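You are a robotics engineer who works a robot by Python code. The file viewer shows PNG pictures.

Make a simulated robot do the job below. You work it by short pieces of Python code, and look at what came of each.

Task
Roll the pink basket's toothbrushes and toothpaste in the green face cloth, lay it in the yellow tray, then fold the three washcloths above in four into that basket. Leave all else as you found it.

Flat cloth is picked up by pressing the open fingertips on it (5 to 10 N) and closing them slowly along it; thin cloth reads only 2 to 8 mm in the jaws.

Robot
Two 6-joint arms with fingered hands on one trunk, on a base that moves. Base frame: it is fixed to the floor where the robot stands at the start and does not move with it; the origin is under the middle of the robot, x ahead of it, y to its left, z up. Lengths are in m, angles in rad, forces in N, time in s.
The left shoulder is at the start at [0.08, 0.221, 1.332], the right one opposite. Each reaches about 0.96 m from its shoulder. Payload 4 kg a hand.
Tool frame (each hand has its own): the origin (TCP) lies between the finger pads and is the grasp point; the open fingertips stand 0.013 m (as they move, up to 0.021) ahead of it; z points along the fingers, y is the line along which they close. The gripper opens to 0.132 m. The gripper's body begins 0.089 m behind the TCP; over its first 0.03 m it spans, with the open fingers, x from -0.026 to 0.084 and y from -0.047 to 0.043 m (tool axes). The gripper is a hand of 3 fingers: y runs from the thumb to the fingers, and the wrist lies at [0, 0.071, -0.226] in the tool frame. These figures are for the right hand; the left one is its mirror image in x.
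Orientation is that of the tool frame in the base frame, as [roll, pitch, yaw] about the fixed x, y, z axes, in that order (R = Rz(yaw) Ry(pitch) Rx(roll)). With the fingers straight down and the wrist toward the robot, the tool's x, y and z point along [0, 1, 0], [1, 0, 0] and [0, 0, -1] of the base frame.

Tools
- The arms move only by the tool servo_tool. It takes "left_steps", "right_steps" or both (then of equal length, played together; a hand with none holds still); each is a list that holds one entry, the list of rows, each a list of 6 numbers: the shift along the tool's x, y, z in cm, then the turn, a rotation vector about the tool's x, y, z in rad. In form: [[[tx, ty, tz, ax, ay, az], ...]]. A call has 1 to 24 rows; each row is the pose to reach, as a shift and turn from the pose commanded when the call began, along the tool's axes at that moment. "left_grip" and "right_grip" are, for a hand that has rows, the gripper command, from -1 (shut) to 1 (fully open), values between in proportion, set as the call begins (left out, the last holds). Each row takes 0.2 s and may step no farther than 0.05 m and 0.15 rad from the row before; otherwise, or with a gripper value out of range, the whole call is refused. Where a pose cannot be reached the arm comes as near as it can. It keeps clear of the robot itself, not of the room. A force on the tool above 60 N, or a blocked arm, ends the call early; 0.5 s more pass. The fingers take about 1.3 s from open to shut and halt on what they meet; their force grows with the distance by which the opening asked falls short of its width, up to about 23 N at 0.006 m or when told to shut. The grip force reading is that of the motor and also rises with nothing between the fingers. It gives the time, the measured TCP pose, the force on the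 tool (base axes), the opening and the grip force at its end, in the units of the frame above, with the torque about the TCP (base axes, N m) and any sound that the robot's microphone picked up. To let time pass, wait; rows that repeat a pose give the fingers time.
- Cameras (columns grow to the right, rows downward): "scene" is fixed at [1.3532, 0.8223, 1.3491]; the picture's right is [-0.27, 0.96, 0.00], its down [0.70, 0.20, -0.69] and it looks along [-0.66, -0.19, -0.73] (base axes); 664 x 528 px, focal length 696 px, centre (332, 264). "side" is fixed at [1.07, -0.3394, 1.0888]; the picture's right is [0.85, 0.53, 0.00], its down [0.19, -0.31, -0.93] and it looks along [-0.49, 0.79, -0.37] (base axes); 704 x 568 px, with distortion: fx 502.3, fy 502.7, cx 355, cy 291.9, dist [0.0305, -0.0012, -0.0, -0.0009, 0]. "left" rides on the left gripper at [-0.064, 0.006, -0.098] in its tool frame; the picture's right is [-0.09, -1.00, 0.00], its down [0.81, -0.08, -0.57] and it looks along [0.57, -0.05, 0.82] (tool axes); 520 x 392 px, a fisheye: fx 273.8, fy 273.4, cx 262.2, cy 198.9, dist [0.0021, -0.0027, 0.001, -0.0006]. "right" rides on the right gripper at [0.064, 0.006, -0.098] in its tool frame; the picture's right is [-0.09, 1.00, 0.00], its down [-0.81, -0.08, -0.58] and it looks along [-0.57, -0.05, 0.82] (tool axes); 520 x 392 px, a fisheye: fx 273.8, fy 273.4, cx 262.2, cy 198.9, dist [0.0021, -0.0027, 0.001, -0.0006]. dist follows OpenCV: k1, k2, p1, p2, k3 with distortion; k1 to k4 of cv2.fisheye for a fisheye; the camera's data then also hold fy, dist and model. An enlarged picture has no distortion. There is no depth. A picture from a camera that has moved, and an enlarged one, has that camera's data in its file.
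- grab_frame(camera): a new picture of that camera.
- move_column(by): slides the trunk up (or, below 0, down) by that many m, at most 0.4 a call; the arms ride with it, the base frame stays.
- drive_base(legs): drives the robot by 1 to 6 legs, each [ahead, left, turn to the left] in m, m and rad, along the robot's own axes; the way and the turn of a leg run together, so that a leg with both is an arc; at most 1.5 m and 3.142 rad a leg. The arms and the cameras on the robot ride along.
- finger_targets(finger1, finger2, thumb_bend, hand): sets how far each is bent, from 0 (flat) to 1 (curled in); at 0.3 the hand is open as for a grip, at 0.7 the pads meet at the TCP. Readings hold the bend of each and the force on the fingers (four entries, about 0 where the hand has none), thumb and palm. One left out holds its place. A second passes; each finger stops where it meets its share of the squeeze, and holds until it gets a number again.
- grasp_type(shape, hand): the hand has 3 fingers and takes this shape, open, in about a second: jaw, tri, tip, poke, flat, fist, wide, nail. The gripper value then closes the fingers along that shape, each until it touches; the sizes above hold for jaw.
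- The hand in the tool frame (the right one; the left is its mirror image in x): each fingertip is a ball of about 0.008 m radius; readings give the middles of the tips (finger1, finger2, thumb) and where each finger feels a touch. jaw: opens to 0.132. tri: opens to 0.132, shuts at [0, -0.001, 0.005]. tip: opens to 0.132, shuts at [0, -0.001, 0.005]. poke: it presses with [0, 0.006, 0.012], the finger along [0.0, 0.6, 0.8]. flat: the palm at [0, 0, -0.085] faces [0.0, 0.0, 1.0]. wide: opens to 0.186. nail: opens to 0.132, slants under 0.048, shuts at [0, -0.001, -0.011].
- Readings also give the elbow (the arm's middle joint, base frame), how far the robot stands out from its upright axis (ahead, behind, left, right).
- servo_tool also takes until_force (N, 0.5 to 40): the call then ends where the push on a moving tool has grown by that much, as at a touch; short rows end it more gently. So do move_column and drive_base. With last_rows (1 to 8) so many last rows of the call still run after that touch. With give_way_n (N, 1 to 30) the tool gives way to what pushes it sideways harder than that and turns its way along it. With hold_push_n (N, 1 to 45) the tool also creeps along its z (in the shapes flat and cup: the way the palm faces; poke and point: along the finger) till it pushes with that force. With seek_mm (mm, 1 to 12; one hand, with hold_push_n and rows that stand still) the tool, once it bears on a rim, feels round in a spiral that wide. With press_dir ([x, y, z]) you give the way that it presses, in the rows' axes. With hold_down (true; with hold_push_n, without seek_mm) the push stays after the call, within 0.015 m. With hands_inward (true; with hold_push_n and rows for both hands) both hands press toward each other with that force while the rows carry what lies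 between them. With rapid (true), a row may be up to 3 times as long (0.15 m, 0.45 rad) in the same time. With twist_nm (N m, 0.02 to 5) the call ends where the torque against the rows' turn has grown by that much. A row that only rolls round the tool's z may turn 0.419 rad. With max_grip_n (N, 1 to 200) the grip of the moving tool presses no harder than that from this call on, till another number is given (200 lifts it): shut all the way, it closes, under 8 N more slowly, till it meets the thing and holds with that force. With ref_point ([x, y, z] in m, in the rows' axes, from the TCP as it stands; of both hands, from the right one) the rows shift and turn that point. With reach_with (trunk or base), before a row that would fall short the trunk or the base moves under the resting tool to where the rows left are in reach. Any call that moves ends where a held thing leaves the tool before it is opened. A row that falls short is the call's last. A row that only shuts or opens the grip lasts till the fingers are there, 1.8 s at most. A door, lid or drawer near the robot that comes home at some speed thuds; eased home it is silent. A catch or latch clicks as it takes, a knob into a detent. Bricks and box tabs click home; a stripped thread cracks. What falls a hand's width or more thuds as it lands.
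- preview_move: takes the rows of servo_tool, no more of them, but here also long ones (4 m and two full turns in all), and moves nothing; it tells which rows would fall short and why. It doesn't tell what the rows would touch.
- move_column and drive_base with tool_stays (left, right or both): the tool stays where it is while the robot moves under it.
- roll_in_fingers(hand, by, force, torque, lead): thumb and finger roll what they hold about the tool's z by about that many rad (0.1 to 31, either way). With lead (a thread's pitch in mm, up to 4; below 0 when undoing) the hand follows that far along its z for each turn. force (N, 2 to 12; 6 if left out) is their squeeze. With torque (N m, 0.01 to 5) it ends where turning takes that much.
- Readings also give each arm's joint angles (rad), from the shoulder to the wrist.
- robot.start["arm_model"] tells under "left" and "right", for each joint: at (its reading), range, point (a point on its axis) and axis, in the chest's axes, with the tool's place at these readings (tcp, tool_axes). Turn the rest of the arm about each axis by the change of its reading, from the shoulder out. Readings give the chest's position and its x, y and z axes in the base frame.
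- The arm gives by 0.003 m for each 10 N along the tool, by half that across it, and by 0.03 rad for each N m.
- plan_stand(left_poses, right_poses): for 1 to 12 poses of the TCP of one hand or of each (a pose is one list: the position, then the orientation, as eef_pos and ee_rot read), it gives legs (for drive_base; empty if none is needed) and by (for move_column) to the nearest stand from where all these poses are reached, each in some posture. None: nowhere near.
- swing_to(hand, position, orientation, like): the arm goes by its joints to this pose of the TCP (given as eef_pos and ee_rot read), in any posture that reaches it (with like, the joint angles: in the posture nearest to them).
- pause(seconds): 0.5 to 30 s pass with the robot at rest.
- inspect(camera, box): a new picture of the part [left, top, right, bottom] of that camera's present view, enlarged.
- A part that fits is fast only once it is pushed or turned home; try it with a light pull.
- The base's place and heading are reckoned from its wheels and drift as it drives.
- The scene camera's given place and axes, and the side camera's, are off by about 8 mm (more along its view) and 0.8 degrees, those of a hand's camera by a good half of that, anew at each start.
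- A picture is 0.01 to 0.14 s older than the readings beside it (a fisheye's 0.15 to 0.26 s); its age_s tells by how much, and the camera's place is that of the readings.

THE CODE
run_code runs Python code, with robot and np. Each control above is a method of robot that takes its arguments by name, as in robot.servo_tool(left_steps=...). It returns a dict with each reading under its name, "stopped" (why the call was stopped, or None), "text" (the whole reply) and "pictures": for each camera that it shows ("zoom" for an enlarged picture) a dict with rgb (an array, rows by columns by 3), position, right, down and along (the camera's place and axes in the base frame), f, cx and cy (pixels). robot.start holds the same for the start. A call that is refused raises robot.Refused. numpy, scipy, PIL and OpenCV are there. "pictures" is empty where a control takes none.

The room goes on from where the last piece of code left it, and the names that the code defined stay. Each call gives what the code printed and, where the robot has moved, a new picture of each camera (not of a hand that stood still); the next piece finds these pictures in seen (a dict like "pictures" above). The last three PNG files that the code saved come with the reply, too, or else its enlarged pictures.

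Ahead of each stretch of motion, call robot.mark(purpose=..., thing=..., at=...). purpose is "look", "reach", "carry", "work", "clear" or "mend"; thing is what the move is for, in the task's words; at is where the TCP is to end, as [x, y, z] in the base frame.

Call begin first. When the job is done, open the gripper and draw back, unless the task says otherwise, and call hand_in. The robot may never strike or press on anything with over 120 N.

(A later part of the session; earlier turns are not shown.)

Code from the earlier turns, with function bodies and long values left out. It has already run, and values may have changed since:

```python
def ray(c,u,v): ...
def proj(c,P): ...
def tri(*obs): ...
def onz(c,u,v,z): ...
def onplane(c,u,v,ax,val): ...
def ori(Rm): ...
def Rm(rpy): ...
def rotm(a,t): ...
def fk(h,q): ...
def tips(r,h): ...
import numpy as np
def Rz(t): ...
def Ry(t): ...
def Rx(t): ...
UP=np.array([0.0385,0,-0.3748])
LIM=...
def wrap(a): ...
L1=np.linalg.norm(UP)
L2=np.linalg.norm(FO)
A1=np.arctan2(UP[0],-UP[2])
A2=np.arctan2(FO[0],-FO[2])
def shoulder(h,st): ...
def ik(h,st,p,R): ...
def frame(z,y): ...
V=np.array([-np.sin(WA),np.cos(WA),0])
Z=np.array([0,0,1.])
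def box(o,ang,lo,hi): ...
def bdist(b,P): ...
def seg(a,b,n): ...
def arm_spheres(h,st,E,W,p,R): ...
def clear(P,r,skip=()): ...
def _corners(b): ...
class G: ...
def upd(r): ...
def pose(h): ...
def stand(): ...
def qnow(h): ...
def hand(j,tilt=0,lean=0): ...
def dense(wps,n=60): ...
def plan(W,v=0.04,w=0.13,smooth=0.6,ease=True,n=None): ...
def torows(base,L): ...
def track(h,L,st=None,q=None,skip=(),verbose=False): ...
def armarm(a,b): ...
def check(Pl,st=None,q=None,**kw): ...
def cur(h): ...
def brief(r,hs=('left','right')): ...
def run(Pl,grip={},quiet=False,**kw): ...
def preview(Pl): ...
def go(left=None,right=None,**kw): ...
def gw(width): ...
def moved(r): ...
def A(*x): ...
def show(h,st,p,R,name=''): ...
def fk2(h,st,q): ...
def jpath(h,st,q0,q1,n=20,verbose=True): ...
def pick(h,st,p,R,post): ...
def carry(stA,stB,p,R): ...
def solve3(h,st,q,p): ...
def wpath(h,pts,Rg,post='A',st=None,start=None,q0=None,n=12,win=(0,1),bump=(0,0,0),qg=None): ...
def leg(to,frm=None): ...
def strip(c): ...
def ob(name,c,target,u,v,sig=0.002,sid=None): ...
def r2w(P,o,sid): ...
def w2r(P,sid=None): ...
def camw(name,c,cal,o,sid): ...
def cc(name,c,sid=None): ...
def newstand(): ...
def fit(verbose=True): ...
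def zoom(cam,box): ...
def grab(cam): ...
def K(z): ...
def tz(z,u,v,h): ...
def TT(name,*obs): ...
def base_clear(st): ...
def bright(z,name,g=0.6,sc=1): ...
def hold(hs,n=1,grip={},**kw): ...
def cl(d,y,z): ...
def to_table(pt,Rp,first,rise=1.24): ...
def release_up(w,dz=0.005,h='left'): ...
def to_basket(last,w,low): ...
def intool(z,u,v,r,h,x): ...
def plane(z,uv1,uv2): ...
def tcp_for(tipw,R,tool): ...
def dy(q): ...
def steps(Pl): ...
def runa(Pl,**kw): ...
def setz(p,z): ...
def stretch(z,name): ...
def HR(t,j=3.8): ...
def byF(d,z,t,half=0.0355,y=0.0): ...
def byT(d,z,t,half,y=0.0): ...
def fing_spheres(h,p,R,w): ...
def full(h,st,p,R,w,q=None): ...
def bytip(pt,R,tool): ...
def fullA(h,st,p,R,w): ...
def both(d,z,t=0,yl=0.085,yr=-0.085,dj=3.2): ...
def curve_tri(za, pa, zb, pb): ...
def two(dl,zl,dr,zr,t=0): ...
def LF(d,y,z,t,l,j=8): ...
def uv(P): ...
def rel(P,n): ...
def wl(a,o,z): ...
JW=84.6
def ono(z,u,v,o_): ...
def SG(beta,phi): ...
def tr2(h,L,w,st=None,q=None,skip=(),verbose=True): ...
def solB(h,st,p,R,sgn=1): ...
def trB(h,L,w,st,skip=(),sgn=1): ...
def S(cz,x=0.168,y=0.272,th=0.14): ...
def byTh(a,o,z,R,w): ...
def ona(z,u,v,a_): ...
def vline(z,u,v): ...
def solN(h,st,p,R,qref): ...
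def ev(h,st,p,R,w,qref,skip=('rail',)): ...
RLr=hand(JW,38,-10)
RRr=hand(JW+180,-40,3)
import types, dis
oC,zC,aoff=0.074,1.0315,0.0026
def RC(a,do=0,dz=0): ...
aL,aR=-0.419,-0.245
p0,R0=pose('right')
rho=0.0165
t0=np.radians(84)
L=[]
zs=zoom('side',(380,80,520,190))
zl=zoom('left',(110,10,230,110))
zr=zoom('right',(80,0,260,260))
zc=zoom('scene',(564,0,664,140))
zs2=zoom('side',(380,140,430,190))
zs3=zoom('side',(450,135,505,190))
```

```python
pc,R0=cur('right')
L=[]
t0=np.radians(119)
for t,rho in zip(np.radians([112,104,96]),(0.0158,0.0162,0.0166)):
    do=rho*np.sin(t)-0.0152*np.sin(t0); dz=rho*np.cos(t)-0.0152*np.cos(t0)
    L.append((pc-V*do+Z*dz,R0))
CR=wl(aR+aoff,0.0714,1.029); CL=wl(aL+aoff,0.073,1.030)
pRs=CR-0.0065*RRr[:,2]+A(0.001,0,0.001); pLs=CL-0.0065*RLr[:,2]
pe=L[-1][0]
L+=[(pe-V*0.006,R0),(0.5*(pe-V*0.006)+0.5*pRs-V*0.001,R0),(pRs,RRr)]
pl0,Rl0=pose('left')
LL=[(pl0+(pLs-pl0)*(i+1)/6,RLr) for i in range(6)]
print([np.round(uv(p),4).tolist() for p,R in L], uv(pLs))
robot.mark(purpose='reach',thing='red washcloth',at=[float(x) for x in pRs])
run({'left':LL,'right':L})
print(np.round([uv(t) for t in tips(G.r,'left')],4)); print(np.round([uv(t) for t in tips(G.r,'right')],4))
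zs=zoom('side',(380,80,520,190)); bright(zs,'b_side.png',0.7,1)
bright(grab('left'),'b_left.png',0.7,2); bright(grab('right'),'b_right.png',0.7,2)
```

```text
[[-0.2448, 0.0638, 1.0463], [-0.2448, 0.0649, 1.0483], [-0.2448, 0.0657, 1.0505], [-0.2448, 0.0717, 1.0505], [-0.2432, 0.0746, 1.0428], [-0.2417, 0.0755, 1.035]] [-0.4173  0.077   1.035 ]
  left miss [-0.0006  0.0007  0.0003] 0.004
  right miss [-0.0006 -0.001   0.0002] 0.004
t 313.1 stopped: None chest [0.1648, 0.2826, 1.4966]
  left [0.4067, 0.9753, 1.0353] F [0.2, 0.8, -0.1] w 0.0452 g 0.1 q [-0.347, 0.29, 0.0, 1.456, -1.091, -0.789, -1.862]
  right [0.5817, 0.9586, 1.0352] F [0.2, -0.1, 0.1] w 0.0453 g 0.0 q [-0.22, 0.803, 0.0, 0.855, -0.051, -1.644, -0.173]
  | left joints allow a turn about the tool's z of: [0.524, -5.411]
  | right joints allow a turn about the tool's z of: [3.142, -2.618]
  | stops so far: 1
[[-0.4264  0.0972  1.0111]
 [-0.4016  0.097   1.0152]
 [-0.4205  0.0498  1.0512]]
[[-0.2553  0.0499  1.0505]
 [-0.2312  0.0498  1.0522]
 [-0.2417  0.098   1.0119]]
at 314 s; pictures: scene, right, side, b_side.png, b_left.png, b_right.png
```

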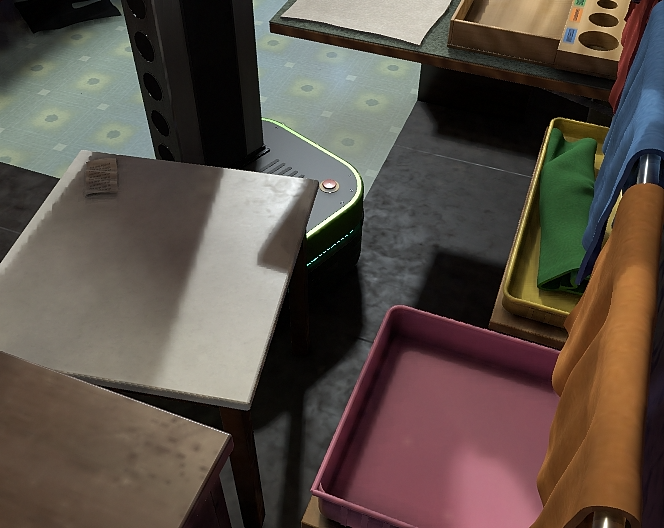

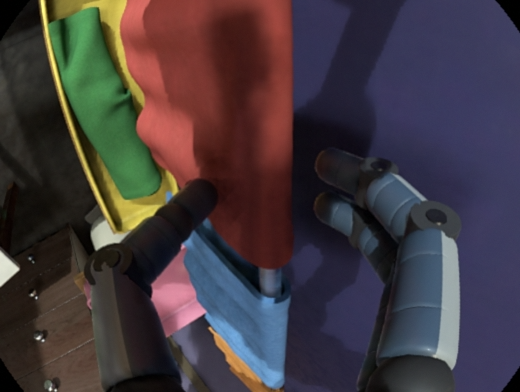

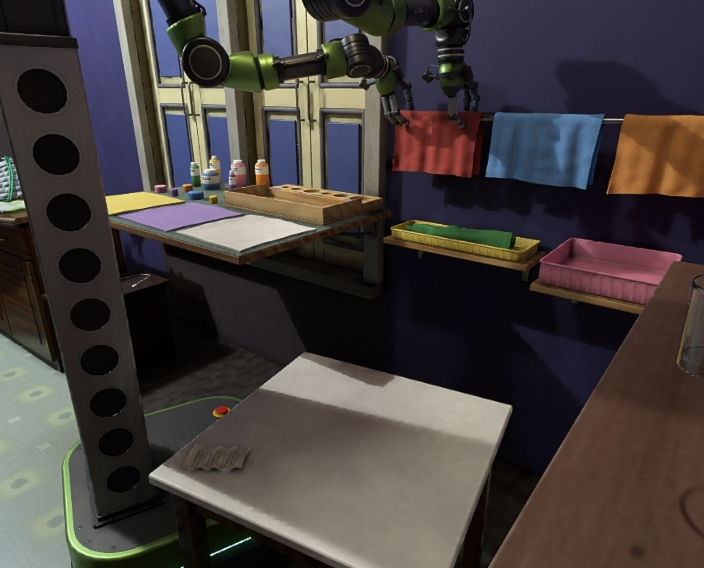

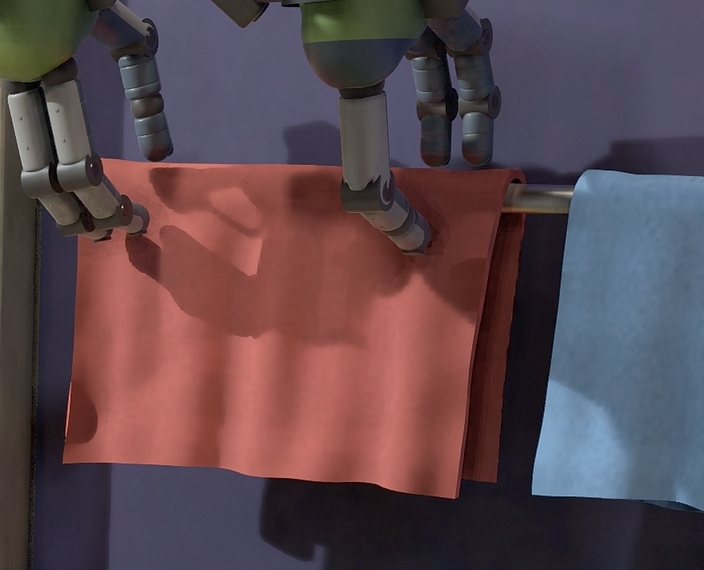

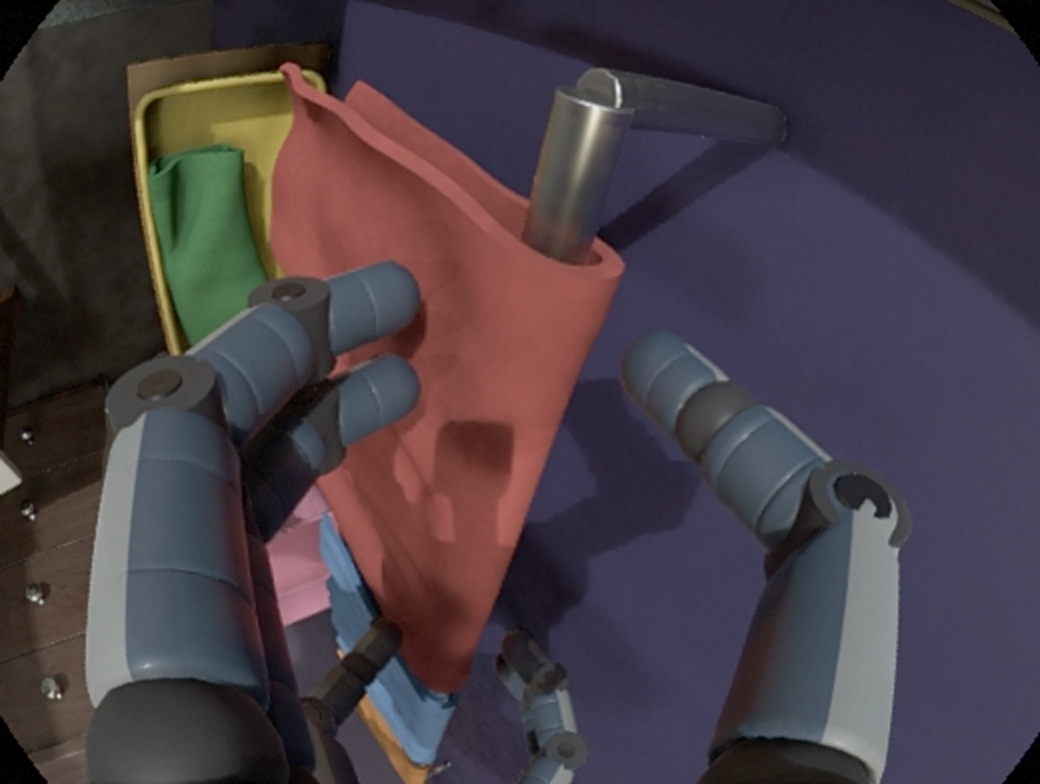

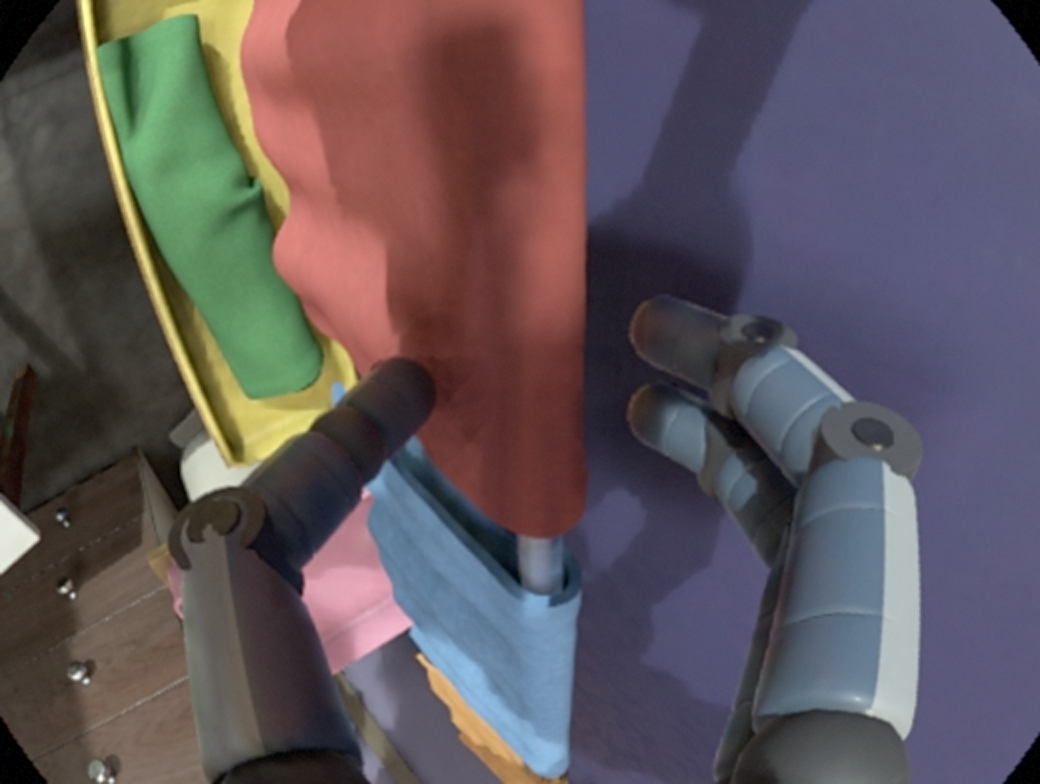

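```python
pl,Rl=cur('left'); pr,Rr=cur('right')
robot.mark(purpose='reach',thing='red washcloth',at=[float(x) for x in pr-0.018*Rr[:,2]])
run({'left':[(pl,Rl)]*3,'right':[(pr,Rr)]*3},grip={'left':-1,'right':-1},max_grip_n=6)
print(G.r['left_fingertips'],G.r['right_fingertips'],G.r['left_finger forces'],G.r['right_finger forces'])
zs=zoom('side',(380,80,520,190)); bright(zs,'b_side.png',0.7,1)
bright(grab('left'),'b_left.png',0.7,2); bright(grab('right'),'b_right.png',0.7,2)
```

```text
left miss [-0.0022 -0.0005 -0.    ] 0.003
  right miss [ 0.0002 -0.0004  0.0012] 0.004
t 315.8 stopped: None chest [0.1643, 0.2811, 1.4964]
  left [0.4051, 0.9741, 1.035] F [-0.9, -3.0, 0.9] w 0.0114 g 3.6 q [-0.349, 0.288, 0.0, 1.457, -1.089, -0.791, -1.864]
  right [0.5825, 0.9592, 1.0362] F [0.6, 1.4, 0.9] w 0.0126 g 5.9 q [-0.22, 0.805, 0.0, 0.853, -0.051, -1.642, -0.173]
  | left joints allow a turn about the tool's z of: [0.524, -5.411]
  | right joints allow a turn about the tool's z of: [3.142, -2.618]
  | stops so far: 1
[[-0.012, 0.0126, 0.0068], [0.0119, 0.0153, 0.0069], [0.0005, -0.0207, 0.0048]] [[0.012, 0.0173, 0.0061], [-0.0115, 0.0154, 0.006], [0.0002, -0.0178, 0.0045]] [0.1, 0.0, 0.0, 0.0, 0.0, 0.0] [0.1, 0.1, 0.0, 0.0, 0.0, 0.0]
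at 316 s; pictures: scene, right, left, side, b_side.png, b_left.png, b_right.png
```

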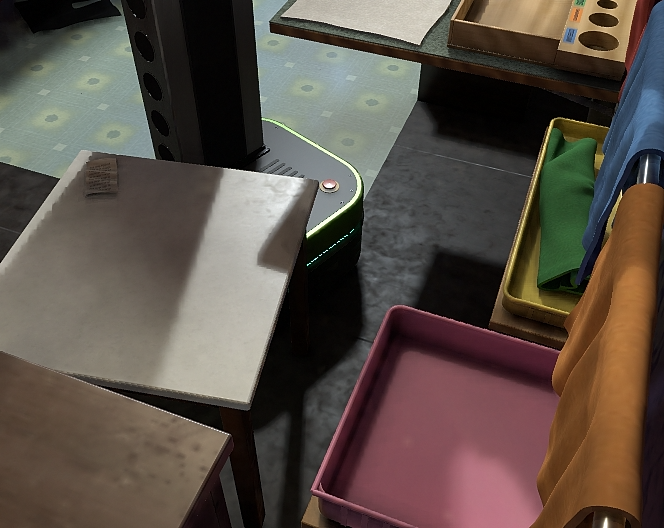

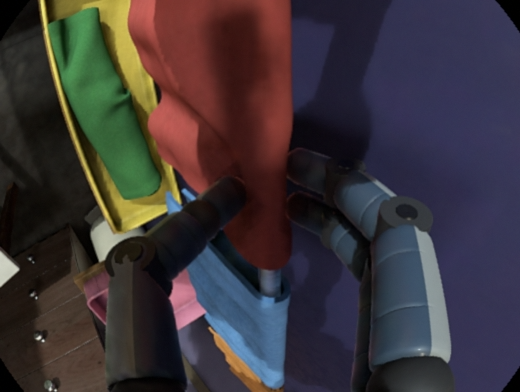

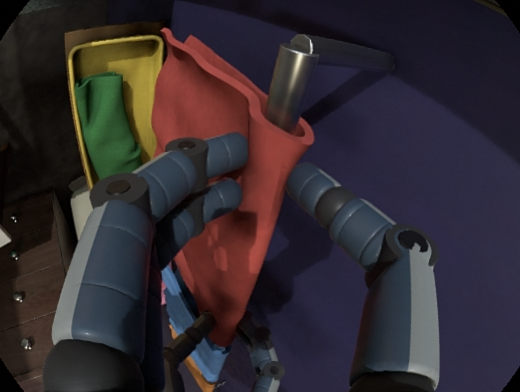

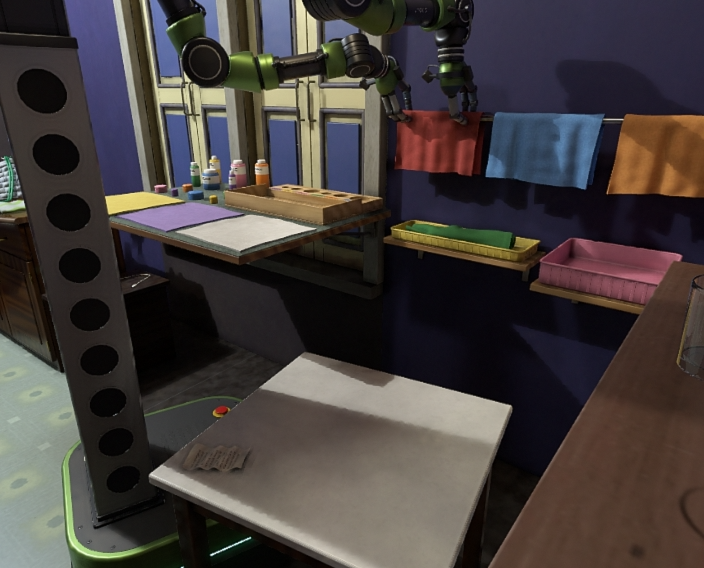

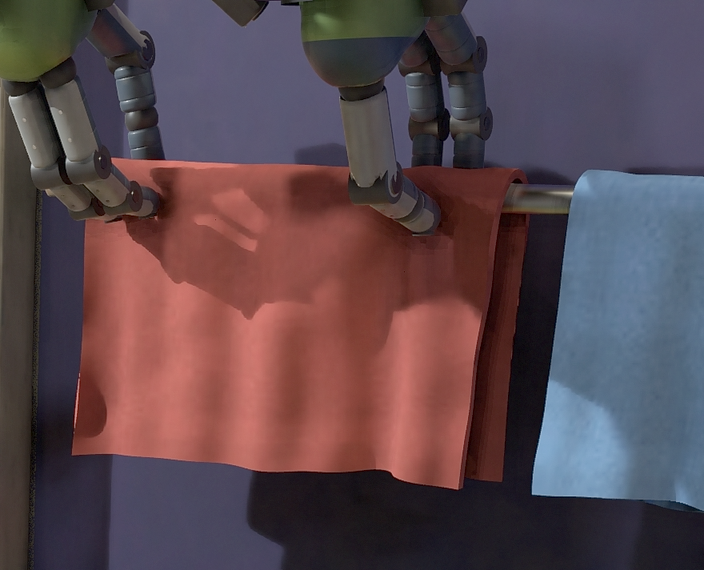

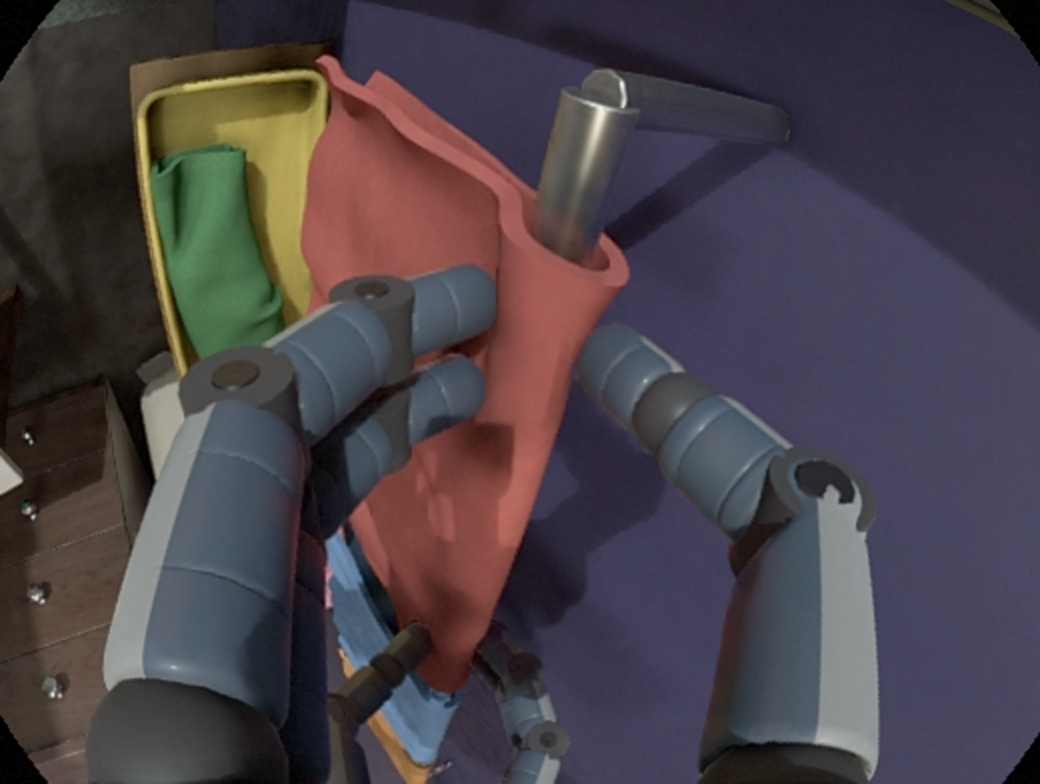

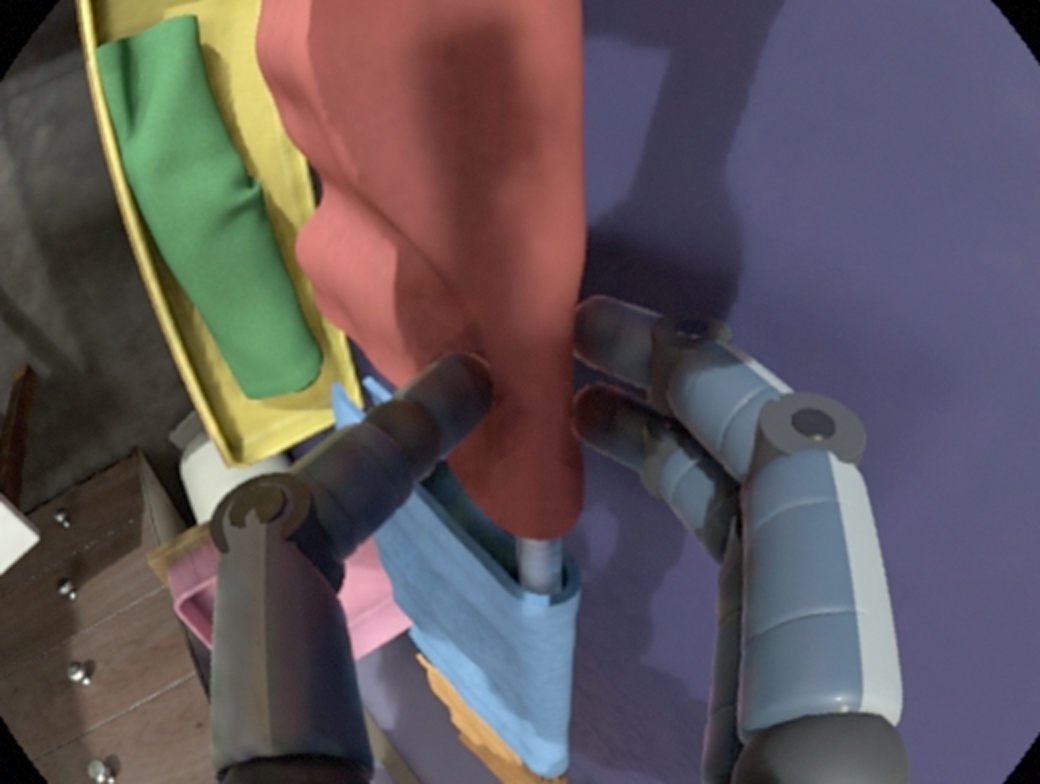

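```python
dl=-Rl[:,2]; dr=-Rr[:,2]
S_=[0.002,0.004,0.006,0.008,0.010,0.012,0.014,0.016,0.018,0.020]
run({'left':[(pl+dl*s,Rl) for s in S_],'right':[(pr+dr*s,Rr) for s in S_]},max_grip_n=7)
print(G.r['left_fingertips'],G.r['right_fingertips'],G.r['left_finger forces'],G.r['right_finger forces'])
zs=zoom('side',(380,80,520,190)); bright(zs,'b_side.png',0.7,1)
bright(grab('left'),'b_left.png',0.7,2); bright(grab('right'),'b_right.png',0.7,2)
```

```text
left miss [-0.0016  0.0005 -0.0007] 0.001
  right miss [ 0.0001 -0.0003  0.0013] 0.004
t 321.0 stopped: None chest [0.1642, 0.2811, 1.4962]
  left [0.4018, 0.9631, 1.0499] F [0.0, -0.3, -0.1] w 0.01 g 6.9 q [-0.361, 0.262, 0.0, 1.538, -1.052, -0.826, -1.92]
  right [0.5804, 0.9466, 1.0516] F [0.2, 0.9, -0.1] w 0.008 g 7.1 q [-0.218, 0.752, 0.0, 0.995, -0.052, -1.731, -0.18]
  | left joints allow a turn about the tool's z of: [0.524, -5.411]
  | right joints allow a turn about the tool's z of: [3.142, -2.618]
  | stops so far: 1
[[-0.0117, 0.0072, 0.0033], [0.012, 0.0083, 0.0035], [-0.0006, -0.013, 0.003]] [[0.0118, 0.0096, 0.0047], [-0.012, 0.0091, 0.0042], [0.0009, -0.0109, 0.0036]] [0.0, 0.1, 0.0, 0.1, 0.0, 0.1] [0.1, 0.1, 0.0, 0.0, 0.0, 0.0]
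at 322 s; pictures: scene, right, left, side, b_side.png, b_left.png, b_right.png
```

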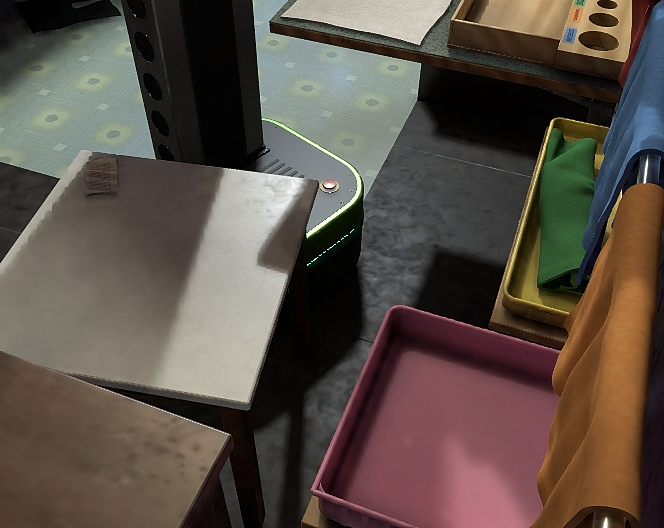

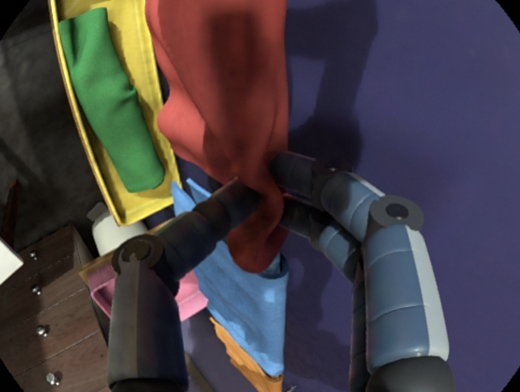

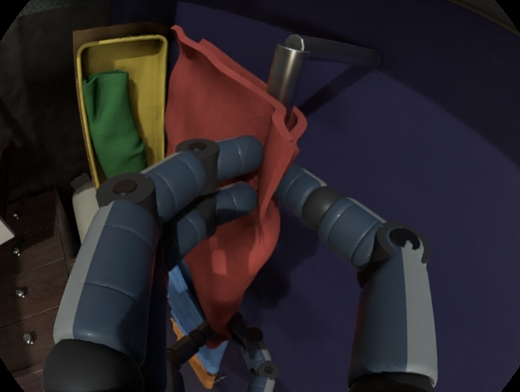

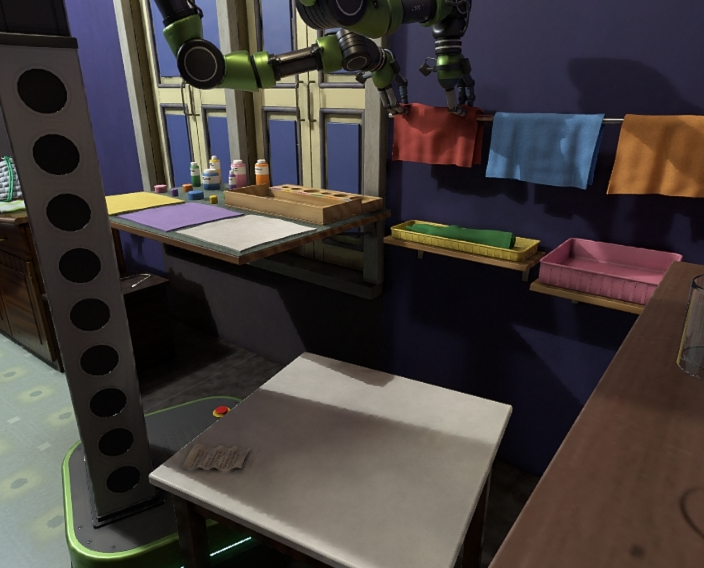

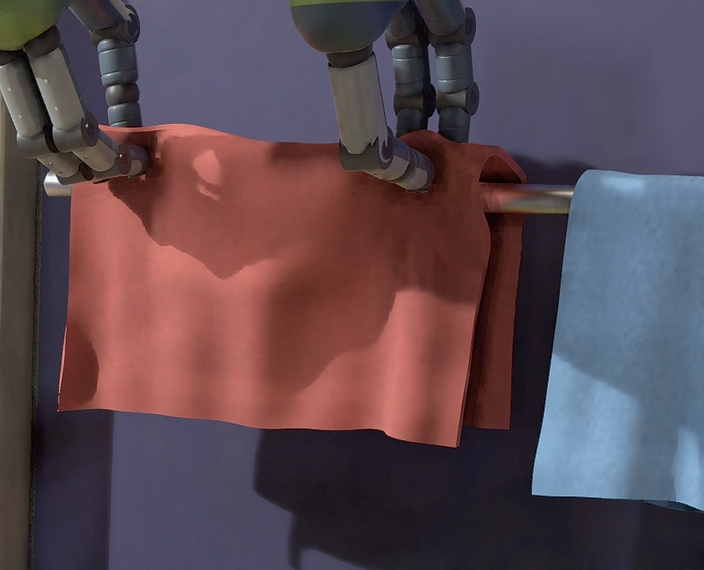

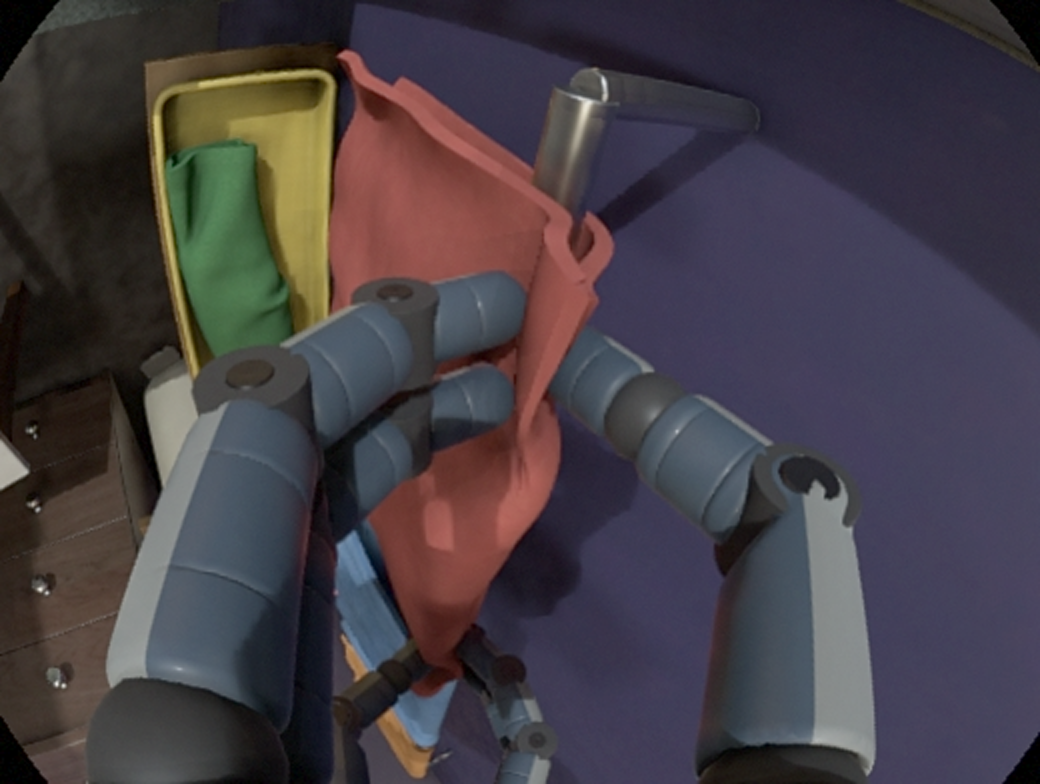

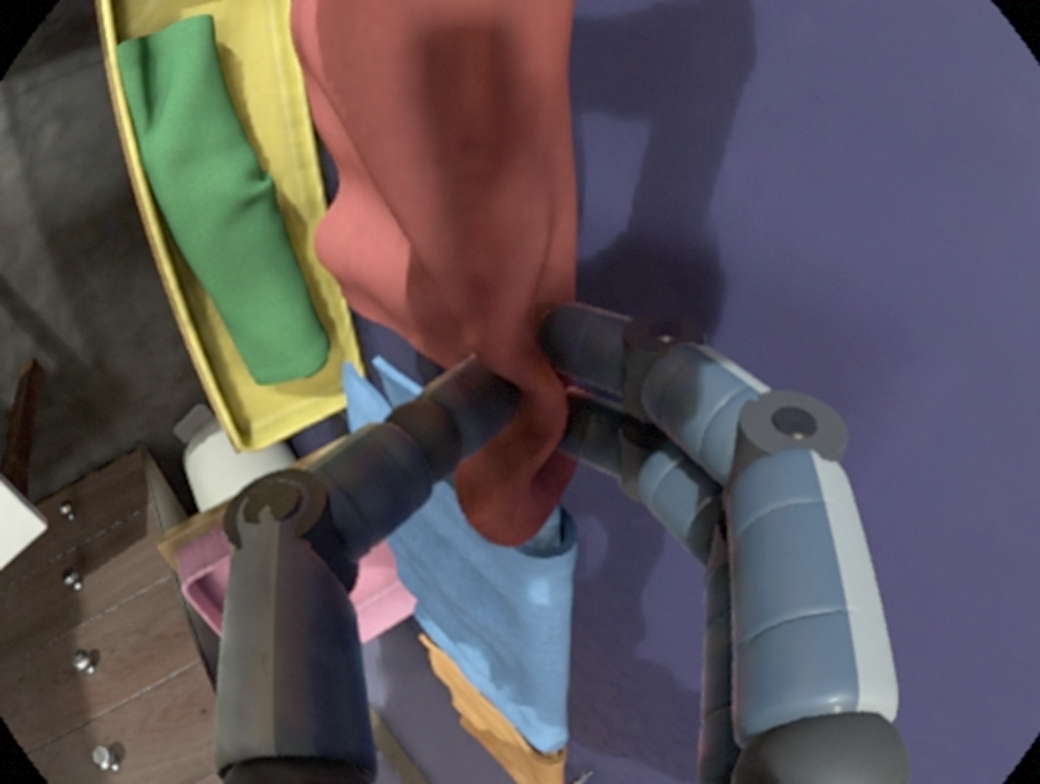

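```python
pl,Rl=cur('left'); pr,Rr=cur('right')
c0=(pl+pr)/2; half=np.linalg.norm(pl-pr)/2
print(c0,half,uv(c0),stand())
def pair(c,j,tl,tr=None,ll=-10,lr=3,hf=None):
    hf=half if hf is None else hf
    tr=tl if tr is None else tr
    n=A(-np.sin(np.radians(j)),np.cos(np.radians(j)),0)
    return (c+n*hf,hand(j,tl,ll)),(c-n*hf,hand(j+180,-tr,lr))
def pairs(L,**kw):
    P=[pair(*x) for x in L]
    return dict(left=[p[0] for p in P],right=[p[1] for p in P])
a0,o0,z0=uv(c0)
print(pair(c0,JW,38,40)[0][0]-pl)
st=stand()
for (do,dz,t) in [(0.10,0.12,55),(0.12,0.11,55),(0.12,0.11,60),(0.15,0.10,60),(0.10,0.10,55)]:
    (a,b)=pair(wl(a0,o0+do,z0+dz),JW,t-8,t)
    print(do,dz,t, solN('left',st,*a,qnow('left')), solN('right',st,*b,qnow('right')))
```

```text
[0.4919 0.9547 1.0504] 0.08878111152867052 [-0.3312  0.0888  1.0504] (0.1642, 0.2811, 1.09, 1.4962)
[ 0.      0.0005 -0.0001]
Traceback (most recent call last):
  File "code162", line 17, in <module>
    print(do,dz,t, solN('left',st,*a,qnow('left')), solN('right',st,*b,qnow('right')))
                   ~~~~^^^^^^^^^^^^^^^^^^^^^^^^^^^
  File "code142", line 6, in solN
    return min(s,key=lambda x:np.abs(x[0][4:]-np.array(qref)).max()) if s else None
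           ~~~^^^^^^^^^^^^^^^^^^^^^^^^^^^^^^^^^^^^^^^^^^^^^^^^^^^^^^
  File "code142", line 6, in <lambda>
    return min(s,key=lambda x:np.abs(x[0][4:]-np.array(qref)).max()) if s else None
                                     ~~~~~~~~^~~~~~~~~~~~~~~
ValueError: operands could not be broadcast together with shapes (3,) (7,)
at 322 s; pictures: none, as the robot has not moved
```

```python
def sq(h,st,pR,qref=None):
    qref=qnow(h)[4:] if qref is None else qref
    s=solN(h,st,pR[0],pR[1],qref)
    return None if s is None else (np.round(s[0],2).tolist(),round(float(s[1]),2))
print(solN('left',st,pl,Rl,qnow('left')[4:]))
for (do,dz,t) in [(0.10,0.12,55),(0.12,0.11,55),(0.12,0.11,60),(0.15,0.10,60),(0.10,0.10,55)]:
    (a,b)=pair(wl(a0,o0+do,z0+dz),JW,t-8,t)
    print(do,dz,t, sq('left',st,a), sq('right',st,b))
stT=(0.1662,0.2805,0.14,1.25)
for x,z,t,j in [(0.78,0.70,30,20),(0.78,0.65,30,20),(0.70,0.58,35,20),(0.62,0.53,35,20),(0.58,0.525,35,20),(0.58,0.525,45,20),(0.78,0.65,30,30),(0.58,0.525,35,30),(0.78,0.65,30,10),(0.58,0.525,35,10)]:
    a,b=pair(A(x,0.32,z),j,t,t)
    print(x,z,t,j,sq('left',stT,a),sq('right',stT,b))
```

```text
(array([-0.363 ,  0.2654,  0.    ,  1.5262,  2.1085,  0.7767, -0.2674]), np.float64(0.7538463772924202), array([0.1064, 0.5437, 1.1446]), array([0.3619, 0.771 , 1.1829]))
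0.1 0.12 55 ([-0.57, 0.14, 0.0, 1.96, 1.99, 1.03, -0.4], 0.6) ([-0.16, 0.43, 0.0, 1.83, 0.06, -2.0, 1.28], 0.01)
0.12 0.11 55 ([-0.62, 0.1, 0.0, 1.98, 1.95, 1.06, -0.36], 0.59) ([-0.15, 0.37, 0.0, 1.89, 0.07, -2.0, 1.27], 0.01)
0.12 0.11 60 ([-0.64, 0.08, 0.0, 1.95, 1.81, 1.02, -0.25], 0.62) ([-0.14, 0.31, 0.0, 1.92, 0.09, -1.9, 1.26], 0.11)
0.15 0.1 60 ([-0.71, 0.03, 0.0, 1.97, 1.76, 1.08, -0.21], 0.59) ([-0.12, 0.23, 0.0, 2.01, 0.1, -1.91, 1.25], 0.1)
0.1 0.1 55 ([-0.57, 0.12, 0.0, 1.93, 1.96, 1.01, -0.33], 0.64) ([-0.16, 0.4, 0.0, 1.8, 0.06, -1.95, 1.27], 0.06)
0.78 0.7 30 20 ([-0.51, 0.02, 0.0, 1.61, 2.18, 0.71, -0.22], 0.69) ([-0.18, 0.35, 0.0, 1.39, -0.01, -1.91, 1.45], 0.09)
0.78 0.65 30 20 ([-0.51, 0.03, 0.0, 1.44, 2.01, 0.63, -0.02], 0.85) ([-0.18, 0.35, 0.0, 1.24, -0.01, -1.77, 1.46], 0.24)
0.7 0.58 35 20 ([-0.64, -0.1, 0.0, 1.33, -1.59, -0.72, -2.61], 0.39) ([-0.23, 0.1, 0.0, 1.36, 0.0, -1.55, 1.51], 0.46)
0.62 0.53 35 20 ([-0.8, -0.2, 0.0, 1.25, -1.68, -0.88, -2.38], 0.62) ([-0.32, -0.06, 0.0, 1.39, 0.01, -1.42, 1.59], 0.59)
0.58 0.525 35 20 ([-0.91, -0.26, 0.0, 1.28, -1.64, -0.98, -2.36], 0.65) ([-0.38, -0.15, 0.0, 1.46, 0.01, -1.4, 1.65], 0.61)
0.58 0.525 45 20 ([-1.02, -0.2, 0.0, 1.1, -1.77, -1.21, -2.18], 0.8) ([-0.4, -0.23, 0.0, 1.48, -0.02, -1.17, 1.67], 0.84)
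0.78 0.65 30 30 ([-0.6, 0.06, 0.0, 1.41, 1.92, 0.87, 0.14], 0.94) ([-0.16, 0.39, 0.0, 1.17, -0.04, -1.74, 1.26], 0.27)
0.58 0.525 35 30 ([-1.04, -0.2, 0.0, 1.23, -1.48, -1.24, -2.36], 0.64) ([-0.34, -0.12, 0.0, 1.43, -0.0, -1.4, 1.44], 0.6)
0.78 0.65 30 10 ([-0.42, 0.04, 0.0, 1.44, 2.24, 0.4, -0.3], 0.63) ([-0.2, 0.31, 0.0, 1.3, 0.03, -1.78, 1.65], 0.22)
0.58 0.525 35 10 ([-0.74, -0.3, 0.0, 1.31, -1.88, -0.69, -2.27], 0.73) ([-0.43, -0.17, 0.0, 1.49, 0.03, -1.39, 1.87], 0.61)
at 322 s; pictures: none, as the robot has not moved
```

```python
def gnames(f):
    out=set()
    def rec(c):
        for ins in dis.get_instructions(c):
            if ins.opname=='LOAD_GLOBAL': out.add(ins.argval)
        for k in c.co_consts:
            if isinstance(k,types.CodeType): rec(k)
    rec(f.__code__); return out
import builtins
used={}
for n_,f_ in list(globals().items()):
    if isinstance(f_,types.FunctionType) and f_.__globals__ is globals():
        for g_ in gnames(f_):
            if not hasattr(builtins,g_) and not isinstance(globals().get(g_),(types.FunctionType,types.ModuleType)): used.setdefault(g_,[]).append(n_)
for k_,v_ in used.items(): print(k_,v_[:10])
dis.dis(ik)
```

```text
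5 (*)
               LOAD_GLOBAL             16 (L1)
               LOAD_GLOBAL             18 (L2)
               LOAD_GLOBAL              4 (np)
               LOAD_ATTR               34 (cos)
               PUSH_NULL
               LOAD_FAST               17 (ee)
               CALL                     1
               BINARY_OP                5 (*)
               BINARY_OP                0 (+)
               CALL                     2
               BINARY_OP               10 (-)
               STORE_FAST              18 (au)

 30            LOAD_FAST               18 (au)
               LOAD_GLOBAL             36 (A1)
               BINARY_OP               10 (-)
               STORE_FAST              19 (q2)
               LOAD_FAST               17 (ee)
               LOAD_GLOBAL             36 (A1)
               BINARY_OP                0 (+)
               LOAD_GLOBAL             38 (A2)
               BINARY_OP               10 (-)
               STORE_FAST              20 (q4)

 31            LOAD_GLOBAL              3 (Rz + NULL)
               LOAD_FAST               13 (y)
               CALL                     1
               LOAD_GLOBAL             41 (Ry + NULL)
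               LOAD_FAST               19 (q2)
               LOAD_FAST               20 (q4)
               BINARY_OP                0 (+)
               UNARY_NEGATIVE
               CALL                     1
               BINARY_OP                4 (@)
               STORE_FAST              21 (Rf)

 32            LOAD_FAST               21 (Rf)
               LOAD_ATTR               10 (T)
               LOAD_FAST                6 (B)
               LOAD_ATTR               10 (T)
               BINARY_OP                4 (@)
               LOAD_FAST                3 (R)
               BINARY_OP                4 (@)
               LOAD_GLOBAL             42 (R0)
               LOAD_ATTR               10 (T)
               BINARY_OP                4 (@)
               STORE_FAST              22 (M)

 33            LOAD_CONST               9 ((1, -1))
               GET_ITER
       L8:     EXTENDED_ARG             1
               FOR_ITER               293 (to L10)
               STORE_FAST              23 (fl)

 34            LOAD_FAST               23 (fl)
               LOAD_GLOBAL              4 (np)
               LOAD_ATTR               20 (arccos)
               PUSH_NULL
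               LOAD_GLOBAL              4 (np)
               LOAD_ATTR               22 (clip)
               PUSH_NULL
               LOAD_FAST               22 (M)
               LOAD_CONST              10 ((2, 2))
               BINARY_SUBSCR
               LOAD_CONST               3 (-1)
               LOAD_CONST               2 (1)
               CALL                     3
               CALL                     1
               BINARY_OP                5 (*)
               STORE_FAST              24 (b)

 35            LOAD_GLOBAL              4 (np)
               LOAD_ATTR               24 (arctan2)
               PUSH_NULL
               LOAD_FAST               22 (M)
               LOAD_CONST              11 ((1, 2))
               BINARY_SUBSCR
               LOAD_FAST               23 (fl)
               BINARY_OP                5 (*)
               LOAD_FAST               22 (M)
               LOAD_CONST              12 ((0, 2))
               BINARY_SUBSCR
               LOAD_FAST               23 (fl)
               BINARY_OP                5 (*)
               CALL                     2
               STORE_FAST              25 (a5)
               LOAD_GLOBAL              4 (np)
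               LOAD_ATTR               24 (arctan2)
               PUSH_NULL
               LOAD_FAST               22 (M)
               LOAD_CONST              13 ((2, 1))
               BINARY_SUBSCR
               LOAD_FAST               23 (fl)
               BINARY_OP                5 (*)
               LOAD_FAST               22 (M)
               LOAD_CONST              14 ((2, 0))
               BINARY_SUBSCR
               UNARY_NEGATIVE
               LOAD_FAST               23 (fl)
               BINARY_OP                5 (*)
               CALL                     2
               STORE_FAST              26 (a7)

 36            LOAD_GLOBAL              4 (np)
               LOAD_ATTR                6 (array)
               PUSH_NULL
               LOAD_FAST_LOAD_FAST     77 (sg, y)
               BINARY_OP                5 (*)
               LOAD_FAST               19 (q2)
               LOAD_CONST               8 (0)
               LOAD_FAST               20 (q4)
               LOAD_FAST                4 (sg)
               LOAD_FAST               25 (a5)
               BINARY_OP                5 (*)
               LOAD_FAST               24 (b)
               UNARY_NEGATIVE
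               LOAD_FAST                4 (sg)
               LOAD_FAST               26 (a7)
               BINARY_OP                5 (*)
               BUILD_LIST               7
               CALL                     1
               STORE_FAST              27 (q)

 37            LOAD_GLOBAL              4 (np)
               LOAD_ATTR               44 (minimum)
               PUSH_NULL
               LOAD_FAST               27 (q)
               LOAD_GLOBAL             46 (LIM)
               LOAD_CONST              15 (None)
               LOAD_CONST              15 (None)
               BUILD_SLICE              2
               LOAD_CONST               8 (0)
               BUILD_TUPLE              2
               BINARY_SUBSCR
               BINARY_OP               10 (-)
               LOAD_GLOBAL             46 (LIM)
               LOAD_CONST              15 (None)
               LOAD_CONST              15 (None)
               BUILD_SLICE              2
               LOAD_CONST               2 (1)
               BUILD_TUPLE              2
               BINARY_SUBSCR
               LOAD_FAST               27 (q)
               BINARY_OP               10 (-)
               CALL                     2
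               LOAD_ATTR               49 (min + NULL|self)
               CALL                     0
               STORE_FAST              28 (m)

 38            LOAD_FAST               28 (m)
               LOAD_CONST               8 (0)
               COMPARE_OP             148 (bool(>))
               POP_JUMP_IF_TRUE         2 (to L9)
               JUMP_BACKWARD          236 (to L8)

 39    L9:     LOAD_FAST_LOAD_FAST     86 (S, B)
               LOAD_GLOBAL              3 (Rz + NULL)
               LOAD_FAST               13 (y)
               CALL                     1
               BINARY_OP                4 (@)
               LOAD_GLOBAL             41 (Ry + NULL)
               LOAD_FAST               19 (q2)
               UNARY_NEGATIVE
               CALL                     1
               BINARY_OP                4 (@)
               LOAD_GLOBAL             50 (UP)
               BINARY_OP                4 (@)
               BINARY_OP                0 (+)
               STORE_FAST              29 (E)

 40            LOAD_FAST               10 (out)
               LOAD_ATTR               53 (append + NULL|self)
               LOAD_FAST               27 (q)
               LOAD_FAST               28 (m)
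               LOAD_FAST               29 (E)
               LOAD_FAST                7 (W)
               BUILD_TUPLE              4
               CALL                     1
               POP_TOP
               EXTENDED_ARG             1
               JUMP_BACKWARD          296 (to L8)

 33   L10:     END_FOR
               POP_TOP
               EXTENDED_ARG             1
               JUMP_BACKWARD          496 (to L7)

 27   L11:     END_FOR
               POP_TOP
               EXTENDED_ARG             2
               JUMP_BACKWARD          628 (to L5)

 23   L12:     END_FOR
               POP_TOP

 41            LOAD_FAST               10 (out)
               RETURN_VALUE
at 322 s; pictures: none, as the robot has not moved
```

```python
for k_,v_ in used.items(): print(k_,v_[:10])
am=robot.start['arm_model']
print(am['right'])
print(LIM,L1,L2,A1,A2,UP)
```

```text
G ['zoom', 'upd', 'pose', 'stand', 'qnow', 'cur', 'run', 'moved', 'leg', 'ob']
robot ['zoom', 'run', 'preview', 'grab', 'to_table', 'to_basket']
zC ['RC']
oC ['RC']
aoff ['RC']
Rot ['ori', 'Rm', 'pose', 'dense', 'plan', 'torows', 'run', 'camw', 'steps']
AM ['fk']
L2 ['ik']
R0 ['ik', 'fk2']
UP ['ik', 'fk2']
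WT ['ik', 'show', 'fk2', 'sh', 'f', 'tr2', 'trB', 'ev']
LIM ['ik']
A1 ['ik']
L1 ['ik']
A2 ['ik']
ENV ['clear', 'base_clear', 'sh']
COLO ['base_clear']
FO ['fk2']
st ['sh']
PchipInterpolator ['wpath']
OBS ['ob', 'fit']
SP ['r2w', 'w2r', 'newstand']
OFF ['w2r', 'cc', 'newstand', 'fit']
CAL ['cc', 'fit']
PT ['fit']
V ['uv', 'wl', 'ono', 'SG']
U ['uv', 'wl', 'SG', 'ona']
CY ['cl', 'dy']
Z ['cl', 'wl', 'SG']
FE ['cl', 'dy']
CX ['cl', 'dy']
pm ['to_table', 'to_basket']
Rmid ['to_table', 'to_basket']
FT ['LF']
pl ['rel']
Rh ['rel']
W0 ['wl', 'ono', 'ona']
half ['pair']
{'at': [-0.59865, 0.08692, 0.0, 1.29957, 0.40265, -1.96245, 0.6428], 'range': [[-1.8675, 1.8675], [-1.15192, 2.16421], [0.0, 0.0], [0.03491, 2.56563], [-2.86234, 2.86234], [-2.00713, 2.00713], [-3.00197, 3.00197]], 'point': [[0.0783, -0.2217, 0.1037], [0.0784, -0.2216, 0.0001], [0.0866, -0.2161, -0.112], [0.137, -0.1817, -0.3701], [0.2202, -0.125, -0.4273], [0.4091, 0.0039, -0.4696], [0.3642, 0.0039, -0.5233]], 'axis': [[0.0012, 0.0006, -1.0], [0.5636, -0.8261, 0.0002], [0.0, 0.0, 0.0], [0.5636, -0.8261, 0.0002], [0.8123, 0.5541, -0.1819], [0.4596, -0.8002, -0.3852], [-0.6418, 0.0005, -0.7668]], 'slides': [False, False, False, False, False, False, False], 'tcp': [0.3387, 0.004, -0.6953], 'tool_axes': [[0.0, 1.0, 0.0006], [1.0, 0.0, 0.0012], [0.0012, 0.0006, -1.0]]}
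[[-1.8675  1.8675]
 [-1.1519  2.1642]
 [-1.      1.    ]
 [ 0.0349  2.5656]
 [-2.8623  2.8623]
 [-2.0071  2.0071]
 [-3.002   3.002 ]] 0.37677219908055853 0.34406069232041026 0.10236242651154107 -0.10950174601731186 [ 0.0385  0.     -0.3748]
at 322 s; pictures: none, as the robot has not moved
```

```python
def getR0(h,sg):
    q=np.array(am[h]['at']); Rt=np.array(am[h]['tool_axes']).T
    Rf=Rz(sg*q[0])@Ry(-(q[1]+q[3])); M=Rz(sg*q[4])@Ry(-q[5])@Rz(sg*q[6])
    return M.T@Rf.T@Rt
for h,sg in (('right',-1),('left',1)): print(np.round(getR0(h,sg),3))
R0=np.round(getR0('right',-1))
print(R0)
st=stand()
for h in ('left','right'):
    print(sq(h,st,pose(h)),np.round(qnow(h),2))
```

```text
[[-0.001  0.765  0.644]
 [ 1.     0.     0.001]
 [ 0.001  0.644 -0.765]]
[[-0.     0.765  0.644]
 [ 1.    -0.     0.001]
 [ 0.001  0.644 -0.765]]
[[-0.  1.  1.]
 [ 1.  0.  0.]
 [ 0.  1. -1.]]
([-0.36, 0.26, 0.0, 1.53, -1.17, -0.15, -1.93], 1.0) [-0.36  0.26  0.    1.54 -1.05 -0.83 -1.92]
([-0.22, 0.76, 0.0, 0.98, -0.07, -1.91, -0.13], 0.09) [-0.22  0.75  0.    1.   -0.05 -1.73 -0.18]
at 322 s; pictures: none, as the robot has not moved
```

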